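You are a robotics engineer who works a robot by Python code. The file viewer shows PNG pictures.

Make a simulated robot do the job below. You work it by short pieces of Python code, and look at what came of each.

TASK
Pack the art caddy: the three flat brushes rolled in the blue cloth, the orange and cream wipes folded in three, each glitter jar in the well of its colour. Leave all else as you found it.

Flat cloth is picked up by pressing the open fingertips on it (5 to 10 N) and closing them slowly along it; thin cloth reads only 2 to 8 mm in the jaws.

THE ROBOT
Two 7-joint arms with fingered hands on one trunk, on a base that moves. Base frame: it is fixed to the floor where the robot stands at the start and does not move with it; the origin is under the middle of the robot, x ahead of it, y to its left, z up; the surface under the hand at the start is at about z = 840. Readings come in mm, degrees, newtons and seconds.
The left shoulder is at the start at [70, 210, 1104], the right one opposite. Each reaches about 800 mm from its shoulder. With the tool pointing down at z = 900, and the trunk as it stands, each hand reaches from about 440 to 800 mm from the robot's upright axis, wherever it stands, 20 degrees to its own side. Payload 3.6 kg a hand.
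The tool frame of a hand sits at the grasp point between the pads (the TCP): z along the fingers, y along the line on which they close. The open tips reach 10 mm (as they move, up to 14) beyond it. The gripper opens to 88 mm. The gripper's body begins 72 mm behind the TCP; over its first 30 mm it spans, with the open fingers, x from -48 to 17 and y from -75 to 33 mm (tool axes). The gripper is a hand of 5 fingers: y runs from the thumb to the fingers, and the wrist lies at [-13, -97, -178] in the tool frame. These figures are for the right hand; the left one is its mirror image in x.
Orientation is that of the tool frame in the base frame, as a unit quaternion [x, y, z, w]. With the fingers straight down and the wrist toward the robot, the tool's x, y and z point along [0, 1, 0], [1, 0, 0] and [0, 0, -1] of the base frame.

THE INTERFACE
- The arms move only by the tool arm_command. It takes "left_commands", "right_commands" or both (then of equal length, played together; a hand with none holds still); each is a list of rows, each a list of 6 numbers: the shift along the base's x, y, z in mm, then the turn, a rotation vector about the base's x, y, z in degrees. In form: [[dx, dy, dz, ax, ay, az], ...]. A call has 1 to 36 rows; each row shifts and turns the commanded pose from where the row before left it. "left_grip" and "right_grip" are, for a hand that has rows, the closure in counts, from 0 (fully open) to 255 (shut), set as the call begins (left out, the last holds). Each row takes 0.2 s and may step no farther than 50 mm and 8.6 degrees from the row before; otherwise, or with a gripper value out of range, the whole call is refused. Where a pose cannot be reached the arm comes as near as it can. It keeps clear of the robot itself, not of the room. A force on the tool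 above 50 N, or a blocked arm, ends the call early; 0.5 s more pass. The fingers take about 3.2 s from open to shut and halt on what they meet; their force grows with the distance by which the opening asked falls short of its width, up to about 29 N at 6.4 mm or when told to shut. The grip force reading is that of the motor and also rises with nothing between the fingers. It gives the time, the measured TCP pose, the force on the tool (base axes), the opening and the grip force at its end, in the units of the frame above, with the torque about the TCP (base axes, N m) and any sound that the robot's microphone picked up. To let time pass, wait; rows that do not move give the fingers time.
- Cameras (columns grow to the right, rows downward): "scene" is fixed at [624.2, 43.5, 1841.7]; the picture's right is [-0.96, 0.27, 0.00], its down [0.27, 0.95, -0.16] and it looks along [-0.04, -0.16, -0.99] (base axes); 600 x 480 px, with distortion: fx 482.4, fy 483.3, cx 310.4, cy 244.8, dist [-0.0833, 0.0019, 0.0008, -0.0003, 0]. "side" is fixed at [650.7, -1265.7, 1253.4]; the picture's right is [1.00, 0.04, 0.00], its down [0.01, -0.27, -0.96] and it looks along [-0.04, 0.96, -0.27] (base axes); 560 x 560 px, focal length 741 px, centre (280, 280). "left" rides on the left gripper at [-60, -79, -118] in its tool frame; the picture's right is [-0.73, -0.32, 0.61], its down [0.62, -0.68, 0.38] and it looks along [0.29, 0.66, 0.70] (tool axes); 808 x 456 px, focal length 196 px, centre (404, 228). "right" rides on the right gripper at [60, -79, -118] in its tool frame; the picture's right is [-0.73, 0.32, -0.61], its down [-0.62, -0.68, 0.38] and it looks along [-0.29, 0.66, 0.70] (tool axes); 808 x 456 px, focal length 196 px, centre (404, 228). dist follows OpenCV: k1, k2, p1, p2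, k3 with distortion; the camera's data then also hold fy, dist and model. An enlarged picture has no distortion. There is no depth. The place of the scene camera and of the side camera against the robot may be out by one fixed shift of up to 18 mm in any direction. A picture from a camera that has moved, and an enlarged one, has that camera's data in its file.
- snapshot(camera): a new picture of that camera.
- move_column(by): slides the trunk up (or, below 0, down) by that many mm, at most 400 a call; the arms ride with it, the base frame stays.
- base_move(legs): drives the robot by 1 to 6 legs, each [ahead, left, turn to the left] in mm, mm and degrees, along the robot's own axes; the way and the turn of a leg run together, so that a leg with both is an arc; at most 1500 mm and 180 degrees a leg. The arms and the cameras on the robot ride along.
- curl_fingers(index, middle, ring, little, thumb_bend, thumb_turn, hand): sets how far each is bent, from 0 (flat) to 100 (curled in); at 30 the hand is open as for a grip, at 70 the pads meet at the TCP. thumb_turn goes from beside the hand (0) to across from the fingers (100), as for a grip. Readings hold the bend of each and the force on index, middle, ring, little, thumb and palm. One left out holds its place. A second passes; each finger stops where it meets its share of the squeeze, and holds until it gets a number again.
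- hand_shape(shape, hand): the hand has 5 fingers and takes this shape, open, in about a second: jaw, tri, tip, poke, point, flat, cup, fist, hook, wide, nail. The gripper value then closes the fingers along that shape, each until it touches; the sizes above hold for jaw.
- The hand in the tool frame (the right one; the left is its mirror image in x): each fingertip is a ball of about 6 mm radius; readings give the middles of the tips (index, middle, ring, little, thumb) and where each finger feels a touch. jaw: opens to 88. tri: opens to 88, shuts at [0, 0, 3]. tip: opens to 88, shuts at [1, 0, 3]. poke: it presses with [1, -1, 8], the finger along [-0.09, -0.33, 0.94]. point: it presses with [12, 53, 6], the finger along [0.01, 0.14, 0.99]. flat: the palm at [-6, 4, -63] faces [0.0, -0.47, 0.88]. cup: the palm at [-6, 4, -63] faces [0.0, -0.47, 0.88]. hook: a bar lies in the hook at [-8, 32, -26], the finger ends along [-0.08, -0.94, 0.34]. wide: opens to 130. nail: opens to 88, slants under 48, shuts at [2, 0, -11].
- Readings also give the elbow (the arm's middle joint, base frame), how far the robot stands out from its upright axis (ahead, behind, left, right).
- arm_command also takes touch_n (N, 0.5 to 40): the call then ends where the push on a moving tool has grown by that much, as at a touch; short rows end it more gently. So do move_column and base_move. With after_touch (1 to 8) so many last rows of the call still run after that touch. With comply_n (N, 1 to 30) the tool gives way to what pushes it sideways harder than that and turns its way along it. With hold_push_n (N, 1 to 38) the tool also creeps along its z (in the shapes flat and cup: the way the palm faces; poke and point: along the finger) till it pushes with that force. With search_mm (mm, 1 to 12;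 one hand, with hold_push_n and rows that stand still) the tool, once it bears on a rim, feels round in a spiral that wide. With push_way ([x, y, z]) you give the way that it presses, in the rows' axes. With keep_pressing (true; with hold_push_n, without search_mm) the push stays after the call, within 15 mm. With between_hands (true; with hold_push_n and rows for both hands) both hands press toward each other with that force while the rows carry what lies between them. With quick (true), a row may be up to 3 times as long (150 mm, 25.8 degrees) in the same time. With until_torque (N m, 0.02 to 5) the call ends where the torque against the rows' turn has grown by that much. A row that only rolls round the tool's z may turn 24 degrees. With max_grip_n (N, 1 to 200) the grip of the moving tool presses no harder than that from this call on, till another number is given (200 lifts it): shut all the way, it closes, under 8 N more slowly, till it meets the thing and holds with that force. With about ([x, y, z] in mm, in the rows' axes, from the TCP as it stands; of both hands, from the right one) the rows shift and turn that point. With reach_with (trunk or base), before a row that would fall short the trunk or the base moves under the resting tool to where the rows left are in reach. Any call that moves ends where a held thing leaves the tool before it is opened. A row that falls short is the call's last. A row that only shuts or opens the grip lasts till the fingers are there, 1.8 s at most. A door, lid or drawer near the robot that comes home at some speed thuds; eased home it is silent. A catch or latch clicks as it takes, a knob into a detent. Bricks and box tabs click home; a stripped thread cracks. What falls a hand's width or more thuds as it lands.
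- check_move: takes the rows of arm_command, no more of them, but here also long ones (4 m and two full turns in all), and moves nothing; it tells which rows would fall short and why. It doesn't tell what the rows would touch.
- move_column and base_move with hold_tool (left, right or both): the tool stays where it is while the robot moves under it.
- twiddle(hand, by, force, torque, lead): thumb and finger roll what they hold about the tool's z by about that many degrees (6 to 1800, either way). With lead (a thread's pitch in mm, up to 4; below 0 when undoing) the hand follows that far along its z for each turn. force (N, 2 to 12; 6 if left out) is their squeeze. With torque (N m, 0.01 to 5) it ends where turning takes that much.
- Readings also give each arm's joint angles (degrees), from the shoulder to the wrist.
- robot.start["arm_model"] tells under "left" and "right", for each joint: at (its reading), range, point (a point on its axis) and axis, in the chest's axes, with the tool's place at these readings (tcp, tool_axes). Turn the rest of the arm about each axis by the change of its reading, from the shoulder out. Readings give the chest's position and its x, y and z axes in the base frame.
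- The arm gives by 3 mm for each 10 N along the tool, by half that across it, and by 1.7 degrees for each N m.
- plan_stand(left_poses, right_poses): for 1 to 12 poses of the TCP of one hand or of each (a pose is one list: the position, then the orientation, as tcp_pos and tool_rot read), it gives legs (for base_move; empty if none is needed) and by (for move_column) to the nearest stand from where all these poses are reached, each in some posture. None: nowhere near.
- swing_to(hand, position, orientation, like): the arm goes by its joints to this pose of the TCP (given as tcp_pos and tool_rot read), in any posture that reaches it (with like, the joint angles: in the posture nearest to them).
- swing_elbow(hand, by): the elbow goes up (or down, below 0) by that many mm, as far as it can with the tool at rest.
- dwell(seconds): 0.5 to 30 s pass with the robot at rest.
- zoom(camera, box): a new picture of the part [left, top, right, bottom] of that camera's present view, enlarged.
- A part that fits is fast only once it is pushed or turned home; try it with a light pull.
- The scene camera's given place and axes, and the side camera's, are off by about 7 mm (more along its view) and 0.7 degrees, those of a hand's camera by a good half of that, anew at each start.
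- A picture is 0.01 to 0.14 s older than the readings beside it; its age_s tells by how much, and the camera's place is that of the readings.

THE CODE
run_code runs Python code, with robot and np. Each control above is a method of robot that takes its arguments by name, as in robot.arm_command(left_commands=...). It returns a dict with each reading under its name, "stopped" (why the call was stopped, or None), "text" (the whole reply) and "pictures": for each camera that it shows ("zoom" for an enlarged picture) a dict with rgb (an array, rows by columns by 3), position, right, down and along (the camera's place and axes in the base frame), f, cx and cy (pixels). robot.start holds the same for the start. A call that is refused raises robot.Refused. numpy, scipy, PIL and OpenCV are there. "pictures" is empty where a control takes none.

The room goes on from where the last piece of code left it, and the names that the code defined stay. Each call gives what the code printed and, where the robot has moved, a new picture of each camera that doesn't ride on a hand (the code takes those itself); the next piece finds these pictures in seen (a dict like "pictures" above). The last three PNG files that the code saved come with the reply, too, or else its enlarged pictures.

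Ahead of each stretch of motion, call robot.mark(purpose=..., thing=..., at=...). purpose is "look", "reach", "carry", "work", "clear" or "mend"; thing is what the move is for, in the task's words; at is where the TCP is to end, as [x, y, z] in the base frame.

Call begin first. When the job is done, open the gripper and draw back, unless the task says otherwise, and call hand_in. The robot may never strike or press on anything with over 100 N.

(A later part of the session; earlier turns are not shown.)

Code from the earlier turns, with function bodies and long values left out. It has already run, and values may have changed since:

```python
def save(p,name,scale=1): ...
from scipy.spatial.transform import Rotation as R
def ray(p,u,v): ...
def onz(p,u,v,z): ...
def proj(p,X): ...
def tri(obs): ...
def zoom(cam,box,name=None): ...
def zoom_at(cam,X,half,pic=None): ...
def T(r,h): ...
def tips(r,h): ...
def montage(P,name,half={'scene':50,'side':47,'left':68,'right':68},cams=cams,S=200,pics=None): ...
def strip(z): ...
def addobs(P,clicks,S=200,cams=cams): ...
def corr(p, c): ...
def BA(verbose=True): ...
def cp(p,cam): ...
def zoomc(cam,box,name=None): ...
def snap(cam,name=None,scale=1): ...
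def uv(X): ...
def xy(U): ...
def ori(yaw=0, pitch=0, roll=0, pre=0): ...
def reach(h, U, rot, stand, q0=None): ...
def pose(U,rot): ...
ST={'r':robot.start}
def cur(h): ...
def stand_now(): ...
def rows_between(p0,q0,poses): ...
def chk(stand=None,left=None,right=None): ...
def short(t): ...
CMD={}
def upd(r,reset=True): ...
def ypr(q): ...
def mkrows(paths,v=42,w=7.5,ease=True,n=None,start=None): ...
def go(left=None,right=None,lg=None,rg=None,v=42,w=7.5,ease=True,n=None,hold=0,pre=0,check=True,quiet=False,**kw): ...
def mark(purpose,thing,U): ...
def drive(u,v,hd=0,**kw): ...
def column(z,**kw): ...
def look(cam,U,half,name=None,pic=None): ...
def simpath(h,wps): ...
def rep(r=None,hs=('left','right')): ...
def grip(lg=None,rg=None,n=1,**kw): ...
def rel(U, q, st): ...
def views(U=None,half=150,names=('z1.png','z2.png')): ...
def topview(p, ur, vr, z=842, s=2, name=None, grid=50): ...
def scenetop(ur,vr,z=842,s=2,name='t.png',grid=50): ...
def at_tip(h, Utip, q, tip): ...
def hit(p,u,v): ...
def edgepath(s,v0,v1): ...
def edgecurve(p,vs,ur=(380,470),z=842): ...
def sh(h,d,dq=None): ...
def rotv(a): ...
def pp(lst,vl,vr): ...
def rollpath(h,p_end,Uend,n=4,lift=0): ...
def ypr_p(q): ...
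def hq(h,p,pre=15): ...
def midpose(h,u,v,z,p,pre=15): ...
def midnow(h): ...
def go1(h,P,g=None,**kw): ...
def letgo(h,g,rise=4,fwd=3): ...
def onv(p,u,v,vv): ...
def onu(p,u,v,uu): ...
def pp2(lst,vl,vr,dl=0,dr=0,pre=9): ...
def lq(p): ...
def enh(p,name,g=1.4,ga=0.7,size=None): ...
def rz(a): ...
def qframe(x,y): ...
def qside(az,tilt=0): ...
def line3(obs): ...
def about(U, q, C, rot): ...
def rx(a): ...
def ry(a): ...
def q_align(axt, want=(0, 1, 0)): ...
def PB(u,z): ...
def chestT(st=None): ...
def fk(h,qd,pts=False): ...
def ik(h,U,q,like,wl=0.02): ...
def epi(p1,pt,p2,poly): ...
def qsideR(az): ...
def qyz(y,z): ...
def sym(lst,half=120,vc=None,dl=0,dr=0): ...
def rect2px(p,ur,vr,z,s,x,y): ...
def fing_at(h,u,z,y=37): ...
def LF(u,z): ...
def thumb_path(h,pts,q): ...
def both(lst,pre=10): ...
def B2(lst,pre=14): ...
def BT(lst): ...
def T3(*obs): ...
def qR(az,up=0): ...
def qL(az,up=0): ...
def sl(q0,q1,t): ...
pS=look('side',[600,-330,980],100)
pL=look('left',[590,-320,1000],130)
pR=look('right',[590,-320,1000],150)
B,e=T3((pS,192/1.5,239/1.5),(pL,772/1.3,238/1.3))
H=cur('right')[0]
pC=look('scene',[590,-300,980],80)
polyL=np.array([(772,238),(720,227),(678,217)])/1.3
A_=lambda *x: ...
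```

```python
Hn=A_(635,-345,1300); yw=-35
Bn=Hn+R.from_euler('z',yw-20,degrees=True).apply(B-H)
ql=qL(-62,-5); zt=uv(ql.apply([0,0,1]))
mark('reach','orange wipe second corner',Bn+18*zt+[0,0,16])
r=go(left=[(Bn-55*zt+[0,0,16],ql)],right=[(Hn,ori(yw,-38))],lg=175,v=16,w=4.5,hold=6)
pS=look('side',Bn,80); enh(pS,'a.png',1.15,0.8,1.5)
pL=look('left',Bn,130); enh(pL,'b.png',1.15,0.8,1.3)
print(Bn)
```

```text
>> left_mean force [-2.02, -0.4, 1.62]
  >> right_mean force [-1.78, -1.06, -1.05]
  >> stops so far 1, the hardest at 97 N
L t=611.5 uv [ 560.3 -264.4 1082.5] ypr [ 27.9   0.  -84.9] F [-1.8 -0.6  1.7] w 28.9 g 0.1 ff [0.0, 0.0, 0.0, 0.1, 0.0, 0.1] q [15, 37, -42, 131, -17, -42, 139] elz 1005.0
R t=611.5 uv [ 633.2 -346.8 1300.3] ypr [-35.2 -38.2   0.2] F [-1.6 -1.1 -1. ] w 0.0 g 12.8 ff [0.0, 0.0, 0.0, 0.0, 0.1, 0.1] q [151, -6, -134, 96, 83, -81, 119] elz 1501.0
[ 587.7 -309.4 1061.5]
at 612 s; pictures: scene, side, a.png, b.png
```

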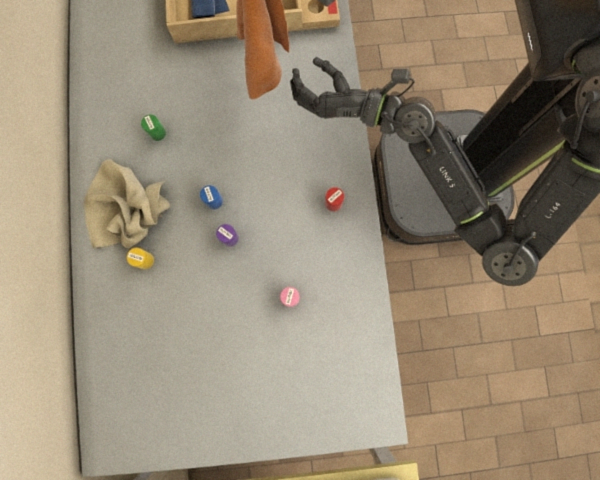

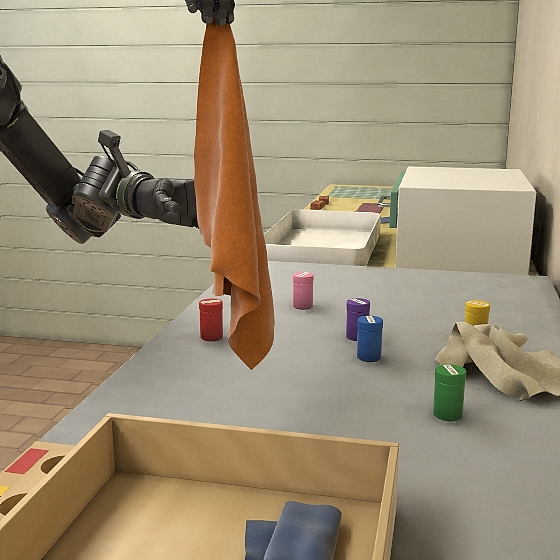

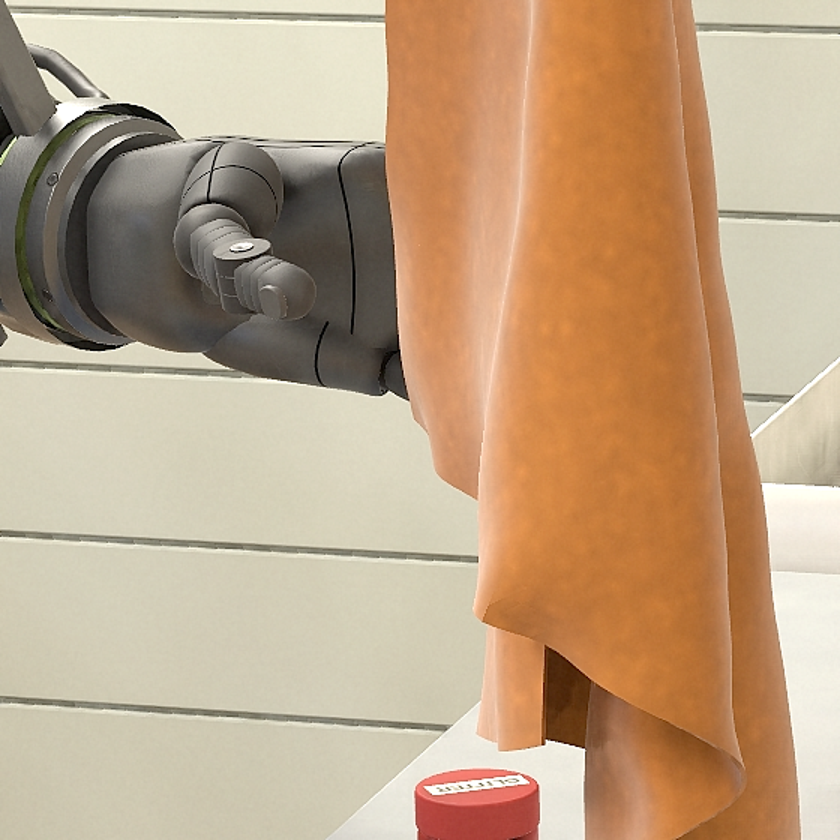

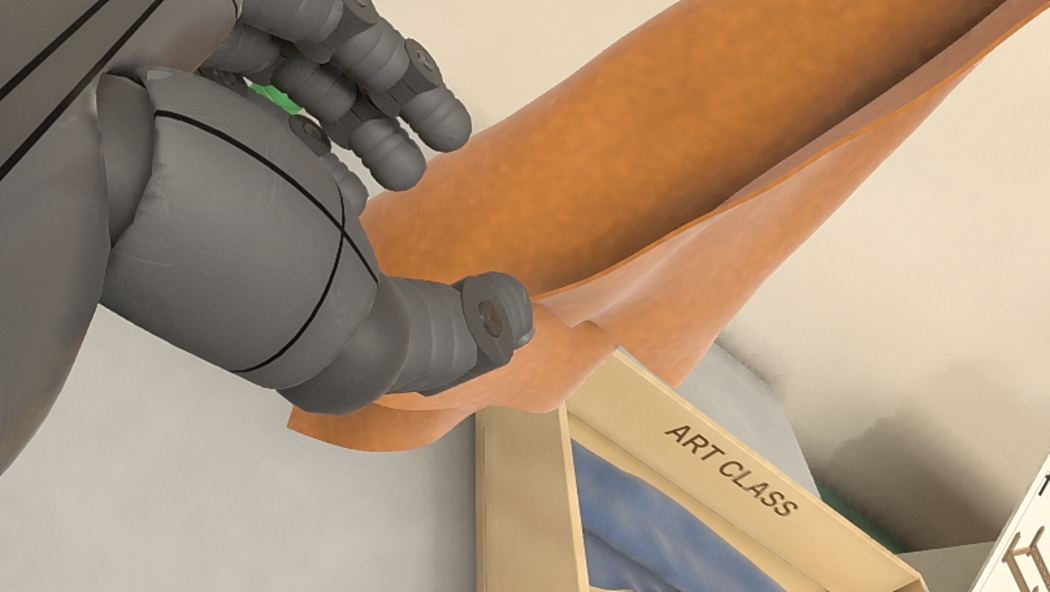

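```python
pC=look('scene',Bn,60); enh(pC,'a.png',1.15,0.8,1.5)
pS=look('side',Bn,60); enh(pS,'b.png',1.15,0.8,1.5)
pL=look('left',Bn,130); enh(pL,'c.png',1.15,0.8,1.3)
```

```text
at 612 s; pictures: a.png, b.png, c.png
```

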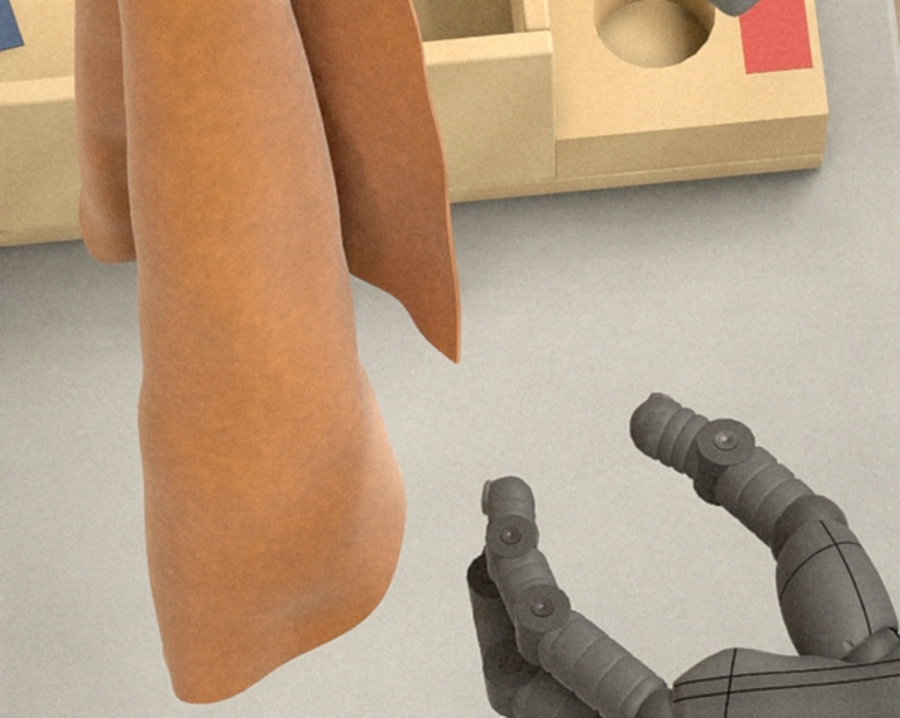

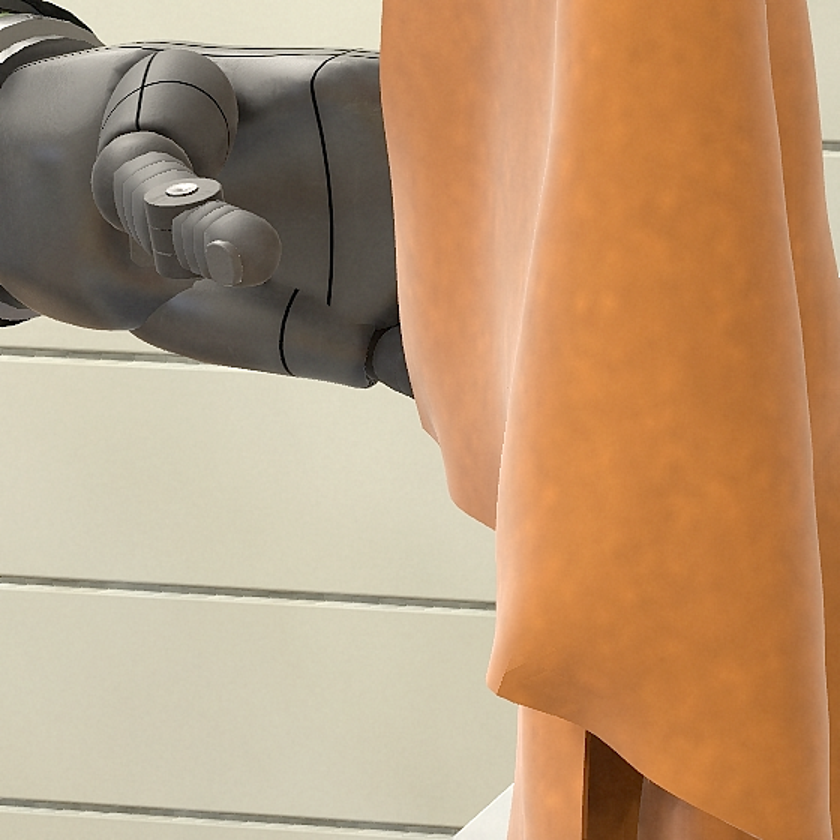

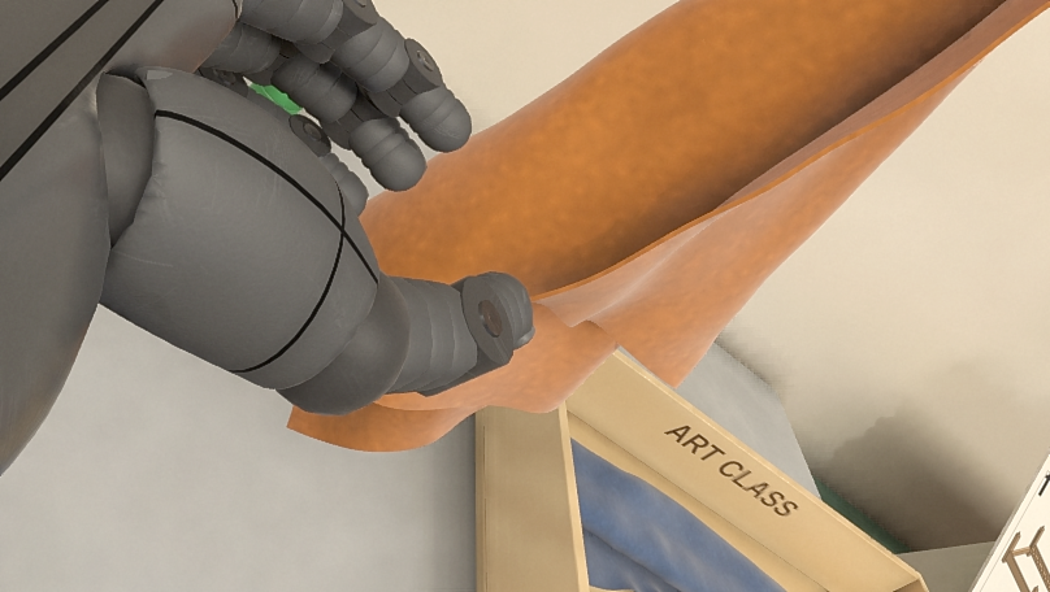

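```python
print('thumb',T3((pS,243/1.5,245/1.5),(pC,655/1.5,423/1.5)),[uv(t) for t in tips(ST['r'],'left')])
B2,e=T3((pS,423/1.5,428/1.5),(pC,458/1.5,362/1.5)); print(B2,e)
polyC=np.array([(458,362),(430,340),(400,298),(350,272)])/1.5
for pt in [(438,445),(452,495),(475,517),(494,528)]: print(epi(pS,np.array(pt)/1.5,pC,polyC))
polyC=np.array([(458,362),(455,260),(440,150),(425,50)])/1.5
for pt in [(410,370),(398,290),(388,160)]: print(epi(pS,np.array(pt)/1.5,pC,polyC))
for z in (1080,1040): print([uv(onz(pC,x/1.5,y/1.5,z)) for x,y in ((345,250),(355,350))])
```

```text
thumb (array([ 543.4, -276. , 1084.4]), array([0.2, 0.2])) [array([ 580.2, -258.2, 1086.4]), array([ 578.9, -256.2, 1073.2]), array([ 576.1, -253.2, 1059.6]), array([ 573.3, -242.7, 1047.8]), array([ 543.1, -275.3, 1082.7])]
[ 587.6 -310.7 1060.8] [0.2 0.2]
(0.038839785588602634, array([ 592.5, -316.9, 1059.4]), array([290.4, 229.6]))
(0.10253885100033842, array([ 600.4, -333.4, 1054.8]), array([265. , 197.8]))
(0.06212191884001765, array([ 605.8, -338.5, 1052.5]), array([250., 190.]))
(0.03890538051576716, array([ 610.3, -342.3, 1051.8]), array([236.7, 183.1]))
(0.049452445071077517, array([ 586.9, -313.7, 1071.3]), array([304.6, 217.5]))
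(0.07486376638316394, array([ 586.3, -316.8, 1085.5]), array([303.7, 186.9]))
(0.0038195467359763867, array([ 586.8, -321.4, 1108.2]), array([298.3, 136.7]))
[array([ 611.8, -330.9, 1080. ]), array([ 611.9, -304.8, 1080. ])]
[array([ 612.4, -356.8, 1040. ]), array([ 612.4, -329.3, 1040. ])]
at 612 s; pictures: none, as the robot has not moved
```

```python
ql=qL(-60,-10); P=A_(592,-334,1075)
mark('reach','orange wipe second corner',P)
r=go(left=[(P,ql)],v=14)
pC=look('scene',P,60); enh(pC,'a.png',1.15,0.8,1.5)
pS=look('side',P,60); enh(pS,'b.png',1.15,0.8,1.5)
pL=look('left',P,100); enh(pL,'c.png',1.15,0.8,1.3)
```

```text
>> stops so far 1, the hardest at 97 N
L t=614.7 uv [ 590.2 -338.3 1075. ] ypr [ 30.   -0.  -79.6] F [-2.1 -0.6  0.9] w 28.9 g 0.1 ff [0.0, 0.1, 0.0, 0.1, 0.0, 0.1] q [25, 22, -50, 121, -18, -53, 132] elz 988.0
at 615 s; pictures: scene, side, a.png, b.png, c.png
```

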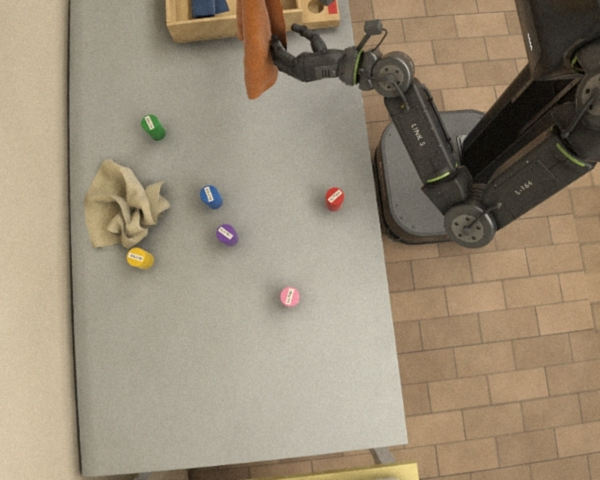

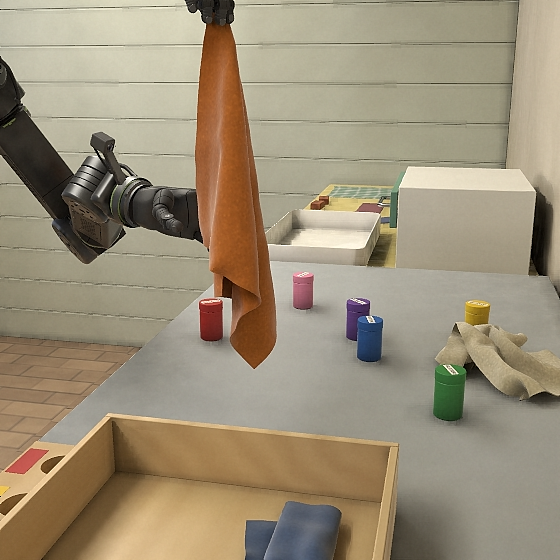

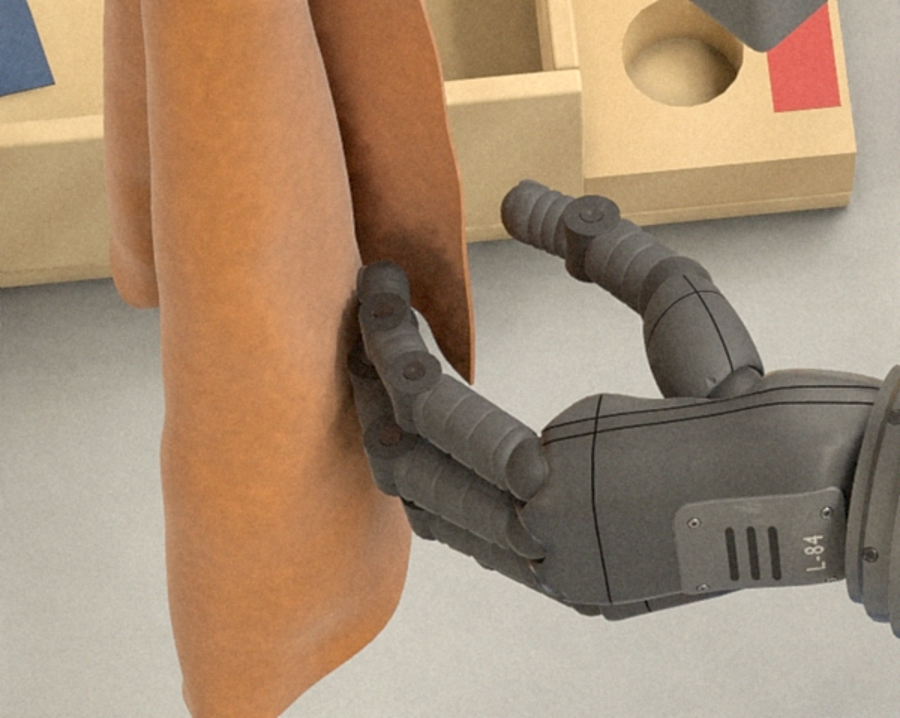

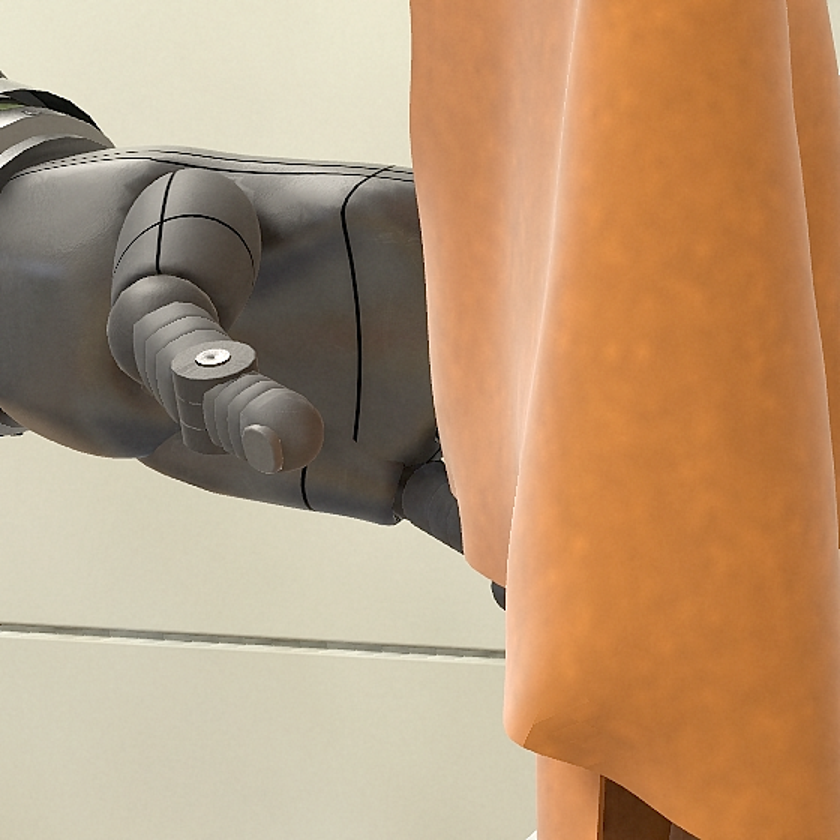

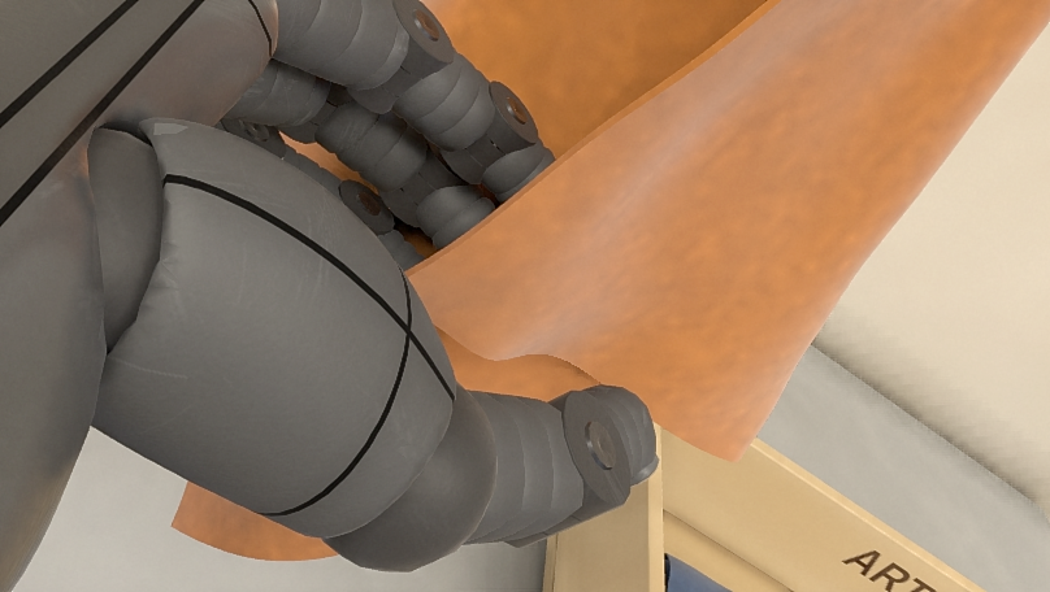

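```python
r=grip(lg=255,max_grip_n=7,n=9)
pC=look('scene',P,60); enh(pC,'a.png',1.15,0.8,1.5)
pL=look('left',P,100); enh(pL,'c.png',1.15,0.8,1.3)
```

```text
>> left_mean force [-1.94, -0.31, 1.12]
  >> right_mean force [-1.96, -0.78, -1.11]
  >> stops so far 1, the hardest at 97 N
L t=618.4 uv [ 590.4 -337.8 1075.3] ypr [ 30.   -0.  -79.6] F [-1.9 -0.6  1.2] w 0.0 g 6.7 ff [0.1, 0.0, 0.1, 0.0, 0.0, 0.0] q [25, 22, -50, 121, -18, -53, 132] elz 988.0
at 618 s; pictures: scene, side, a.png, c.png
```

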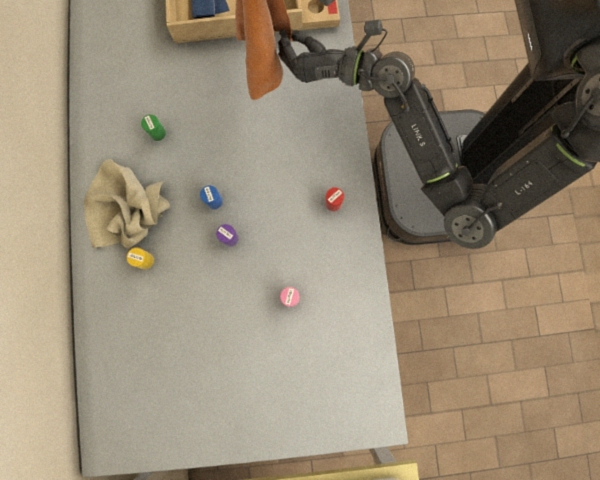

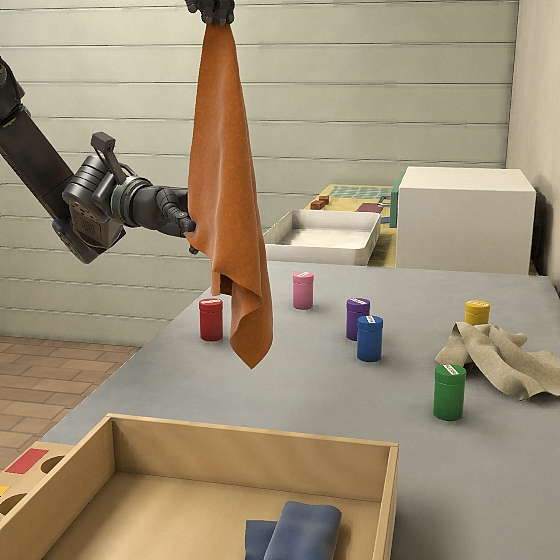

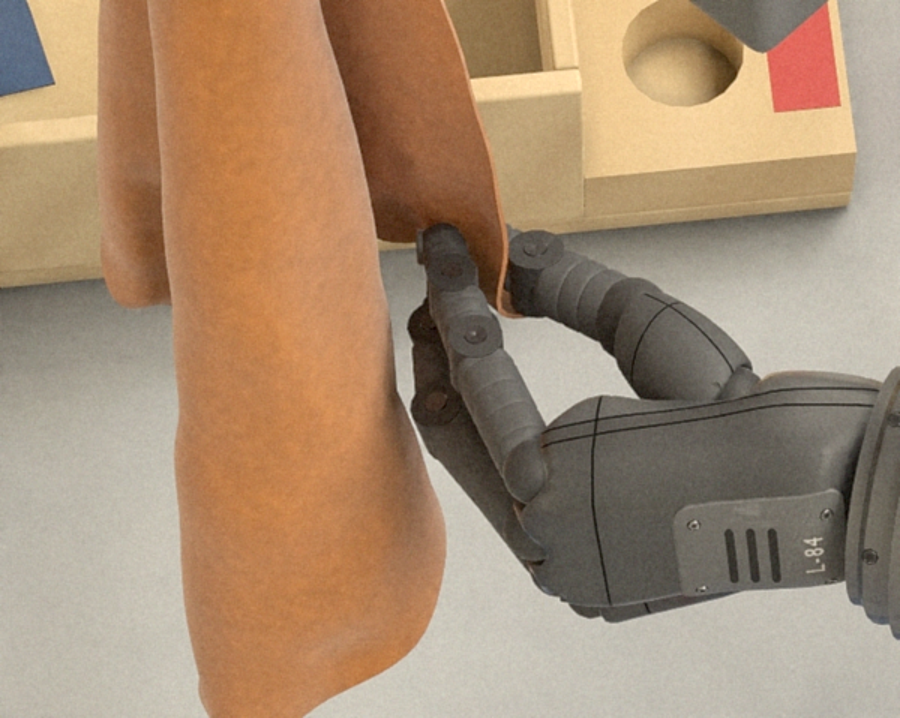

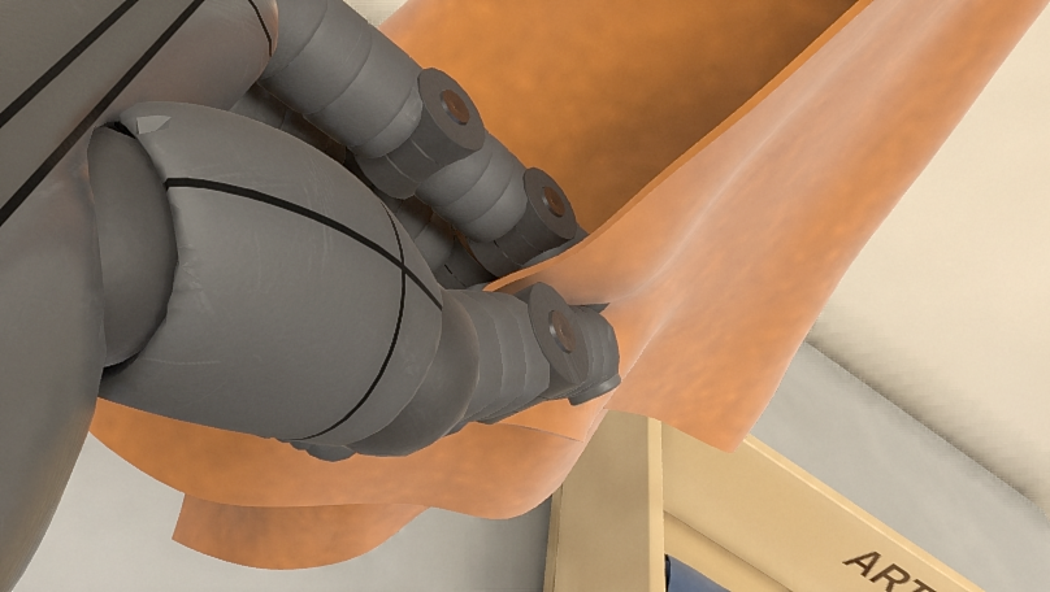

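```python
r=grip(lg=255,max_grip_n=12,n=1)
q0=CMD['left'][1]; q1=ori(-15,-30)
Lp=[(A_(600,-271,1107),sl(q0,q1,0.33)),(A_(618,-216,1164),sl(q0,q1,0.67)),(A_(635,-191,1232),q1)]
Rp=[(A_(636,-379,1293),ori(0,-38)),(A_(638,-404,1272),ori(40,-40)),(A_(635,-409,1232),ori(78,-42))]
mark('work','orange wipe',[635,-191,1232])
r=go(left=Lp,right=Rp,v=18,w=6,hold=5)
pS=look('side',[635,-300,1090],170); enh(pS,'a.png',1.15,0.8,1.5)
pL=snap('left'); enh(pL,'b.png',1.1,0.8,1.4)
pR=snap('right'); enh(pR,'c.png',1.1,0.8,1.4)
```

```text
>> left_mean force [-1.91, -0.31, 1.14]
  >> right_mean force [-1.98, -0.81, -1.11]
  >> stops so far 1, the hardest at 97 N
L t=618.8 uv [ 590.4 -337.8 1075.3] ypr [ 30.   -0.  -79.6] F [-1.9 -0.4  1.1] w 0.0 g 11.8 ff [0.0, 0.0, 0.0, 0.0, 0.0, 0.0] q [25, 22, -50, 121, -18, -53, 132] elz 988.0
  >> left_mean force [-0.77, -2.14, -1.5]
  >> right_mean force [1.87, 2.47, 0.11]
  >> stops so far 1, the hardest at 97 N
L t=624.4 uv [ 633.9 -196.3 1232.4] ypr [-15.1 -30.1   0.1] F [-0.2 -2.1 -1.6] w 0.0 g 11.6 ff [0.0, 0.0, 0.0, 0.1, 0.1, 0.0] q [83, 47, -63, 121, 41, -73, 57] elz 1230.0
R t=624.4 uv [ 633.6 -413.3 1231.9] ypr [ 77.6 -42.    0.4] F [1.3 2.8 0. ] w 0.0 g 11.9 ff [0.1, 0.0, 0.0, 0.0, 0.0, 0.0] q [120, 48, -125, 86, 15, 47, 86] elz 1342.0
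at 625 s; pictures: scene, side, a.png, b.png, c.png
```

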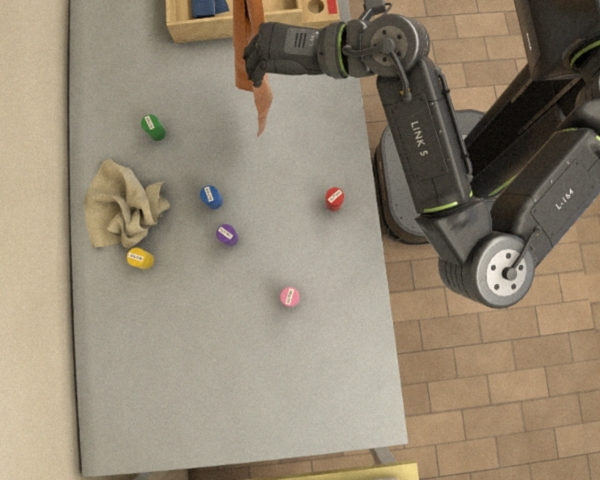

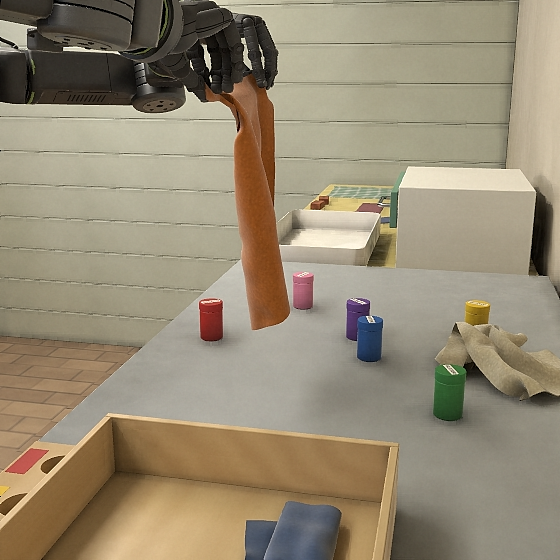

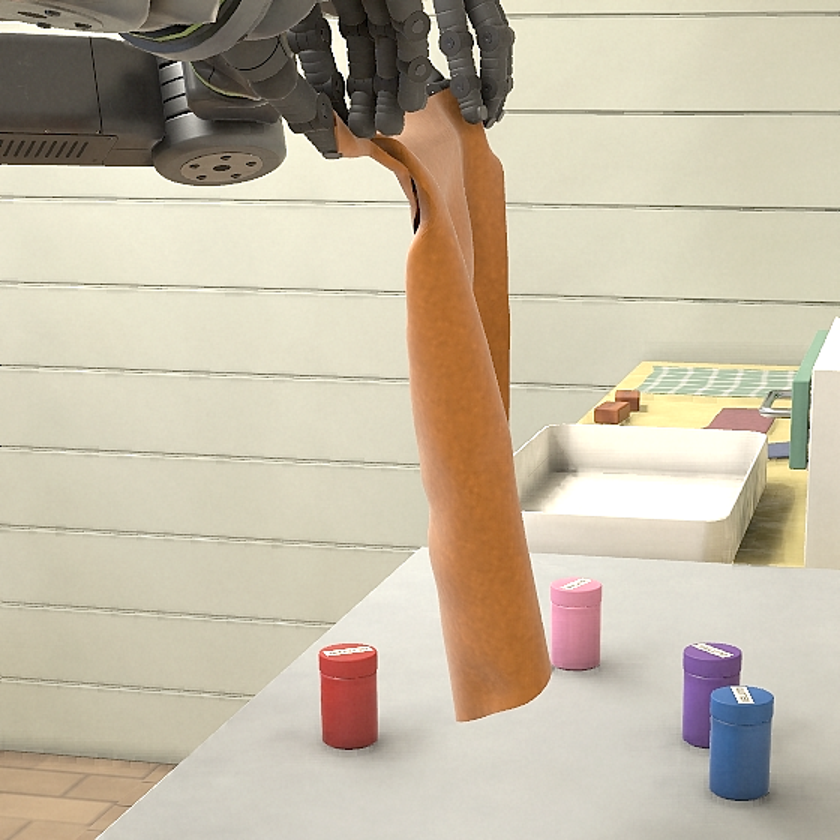

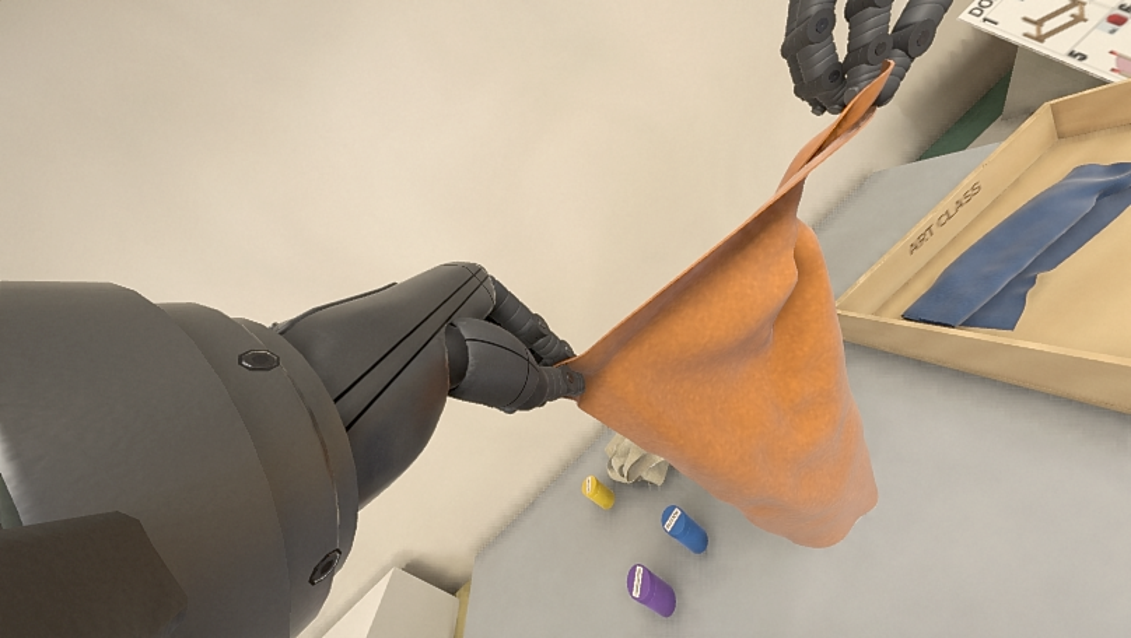

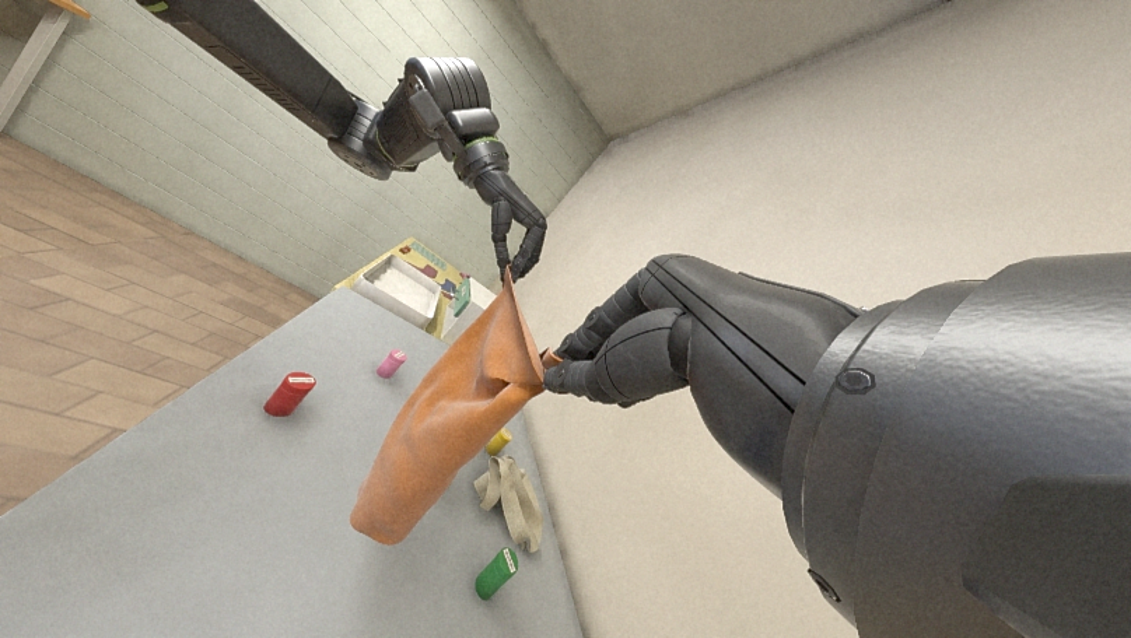

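```python
mark('mend','orange wipe corner',[600,-450,1090])
Lp=[(A_(633,-215,1272),ori(-8,-38)),(A_(630,-255,1298),ori(0,-44))]
Rp=[(A_(630,-405,1178),ori(55,-40)),(A_(625,-362,1125),ori(35,-38))]
r=go(left=Lp,right=Rp,v=18,w=6)
q0=CMD['right'][1]
r=go(right=[(A_(600,-420,1125),sl(q0,qR(70,-5),0.25)),(A_(570,-440,1095),sl(q0,qR(70,-5),0.7))],rg=140,pre=5,v=18,w=7,hold=5)
pS=look('side',[630,-280,1090],170); enh(pS,'a.png',1.15,0.8,1.5)
pC=look('scene',[630,-280,1040],70); enh(pC,'b.png',1.15,0.8,1.5)
pR=snap('right'); enh(pR,'c.png',1.1,0.8,1.4)
```

```text
>> stops so far 1, the hardest at 97 N
L t=627.7 uv [ 629.1 -259.6 1298.2] ypr [ -0.1 -44.    0.3] F [-0.8 -0.1 -2.7] w 0.0 g 12.2 ff [0.0, 0.1, 0.1, 0.1, 0.0, 0.0] q [127, 30, -107, 120, 36, -81, 101] elz 1407.0
R t=627.7 uv [ 623.8 -366.8 1125.7] ypr [ 34.9 -38.2   0.4] F [0.5 0.1 1.3] w 0.0 g 12.2 ff [0.0, 0.0, 0.0, 0.0, 0.0, 0.1] q [95, 53, -104, 122, 9, -33, 86] elz 1260.0
  >> left_mean force [-0.62, 1.01, -1.03]
  >> right_mean force [1.33, 0.35, -0.16]
  >> stops so far 1, the hardest at 97 N
R t=633.9 uv [ 568.7 -442.8 1095.3] ypr [-12.1 -18.2  66.4] F [ 0.9  0.4 -0.5] w 39.4 g 0.0 ff [0.0, 0.1, 0.0, 0.0, 0.0, 0.0] q [41, 71, -61, 127, -19, -17, 149] elz 1164.0
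at 635 s; pictures: scene, side, a.png, b.png, c.png
```

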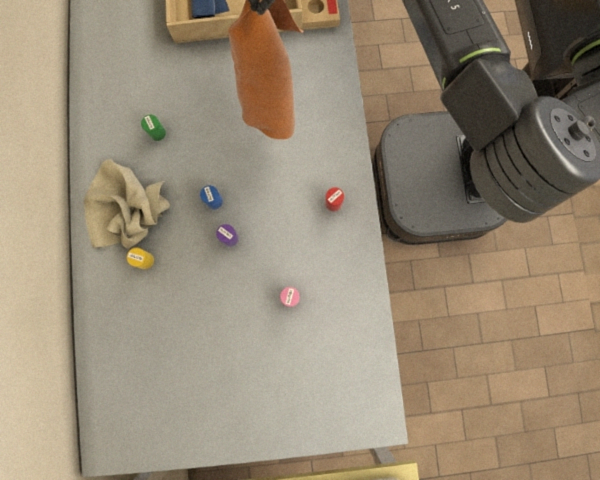

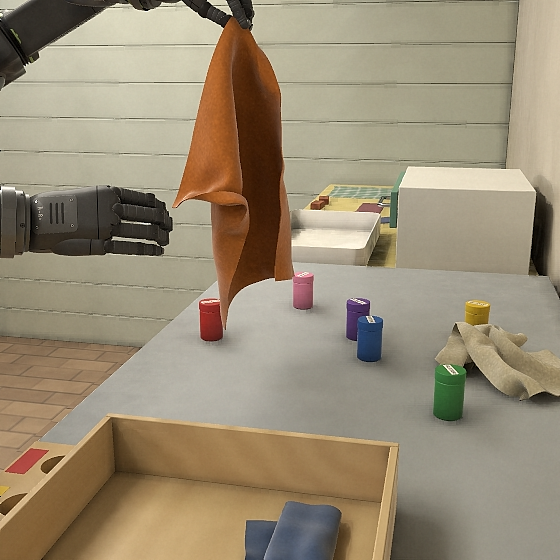

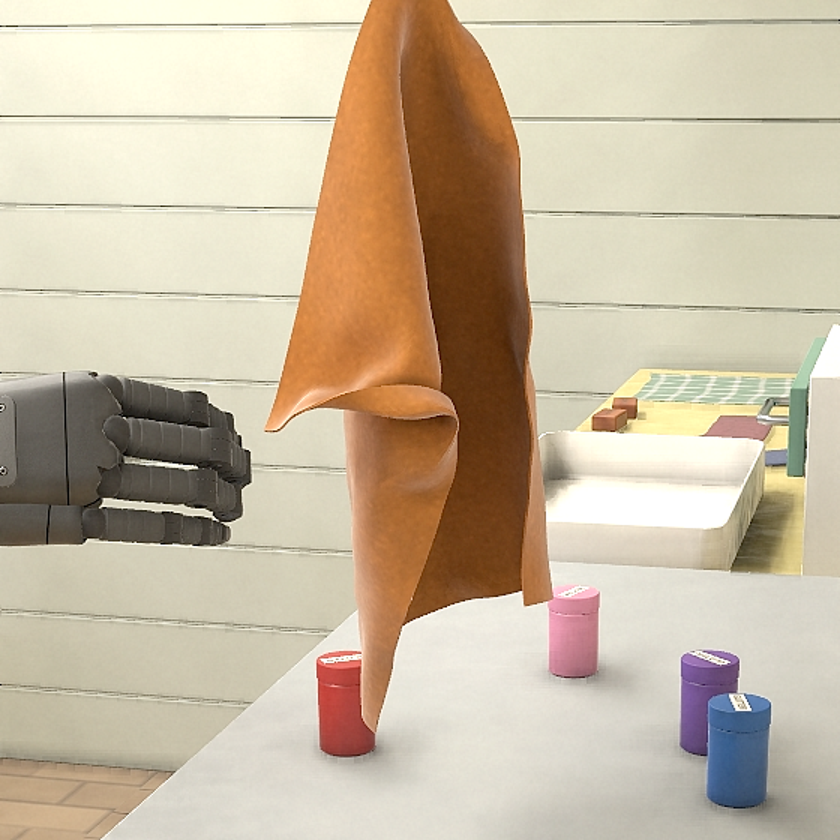

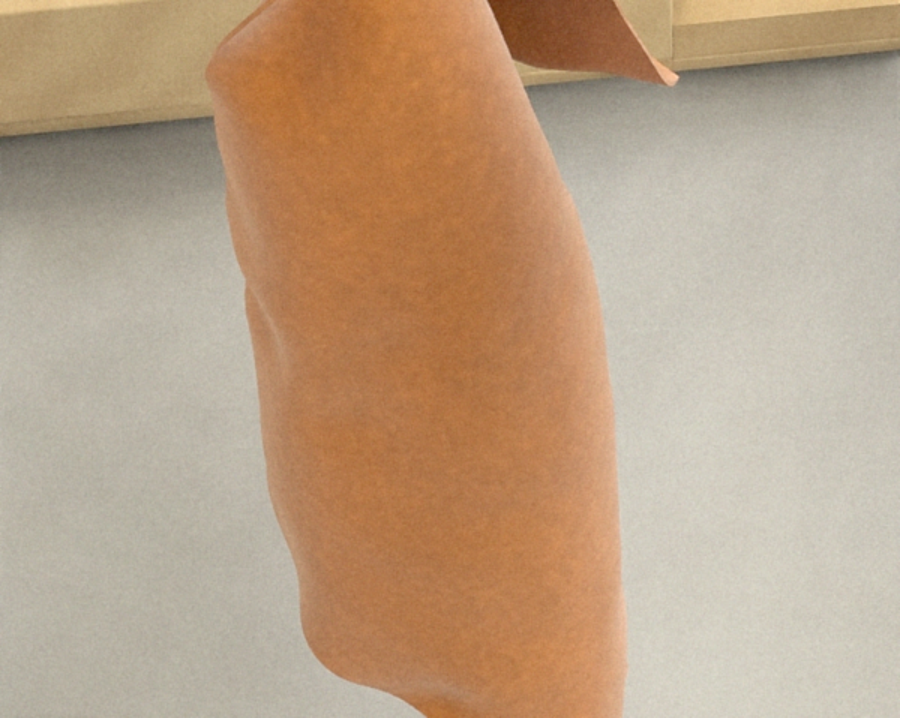

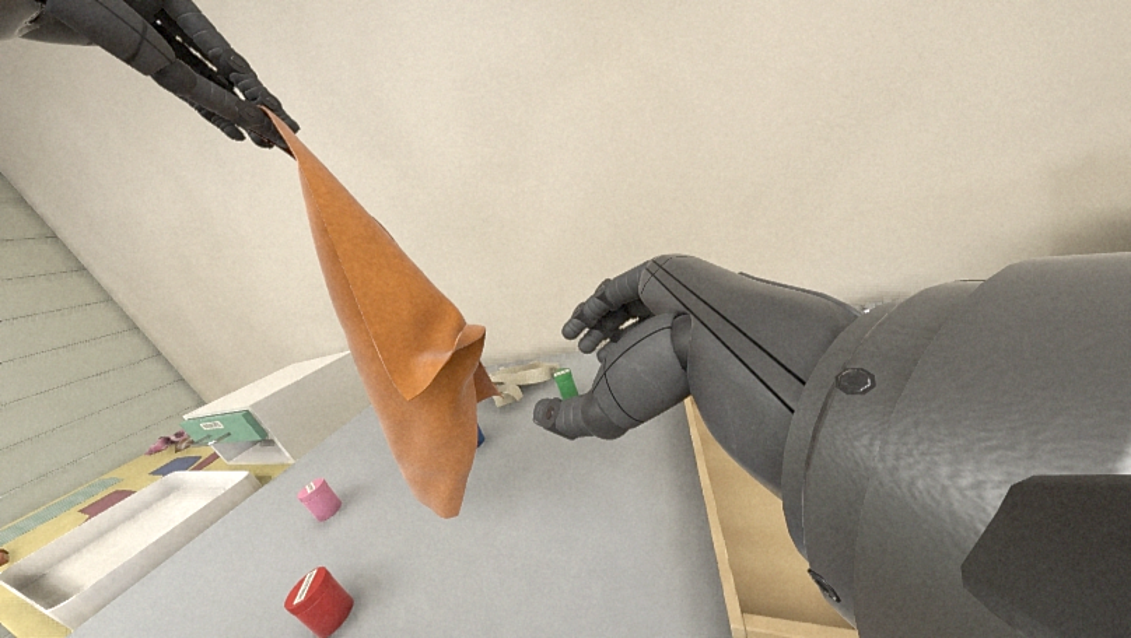

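```python
C,e=T3((pS,265/1.5,432/1.5),(pR,408/1.4,400/1.4),(pC,677/1.5,80/1.5)); print(C,e)
pS=look('side',C+[35,0,15],55); enh(pS,'a.png',1.15,0.8,1.5)
pR=look('right',C+[30,0,15],80); enh(pR,'b.png',1.15,0.8,1.3)
pL=look('left',C+[30,0,15],80); enh(pL,'c.png',1.15,0.8,1.3)
```

```text
[ 563.1 -327.1 1092.3] [4.2 1.  3.7]
at 635 s; pictures: a.png, b.png, c.png
```

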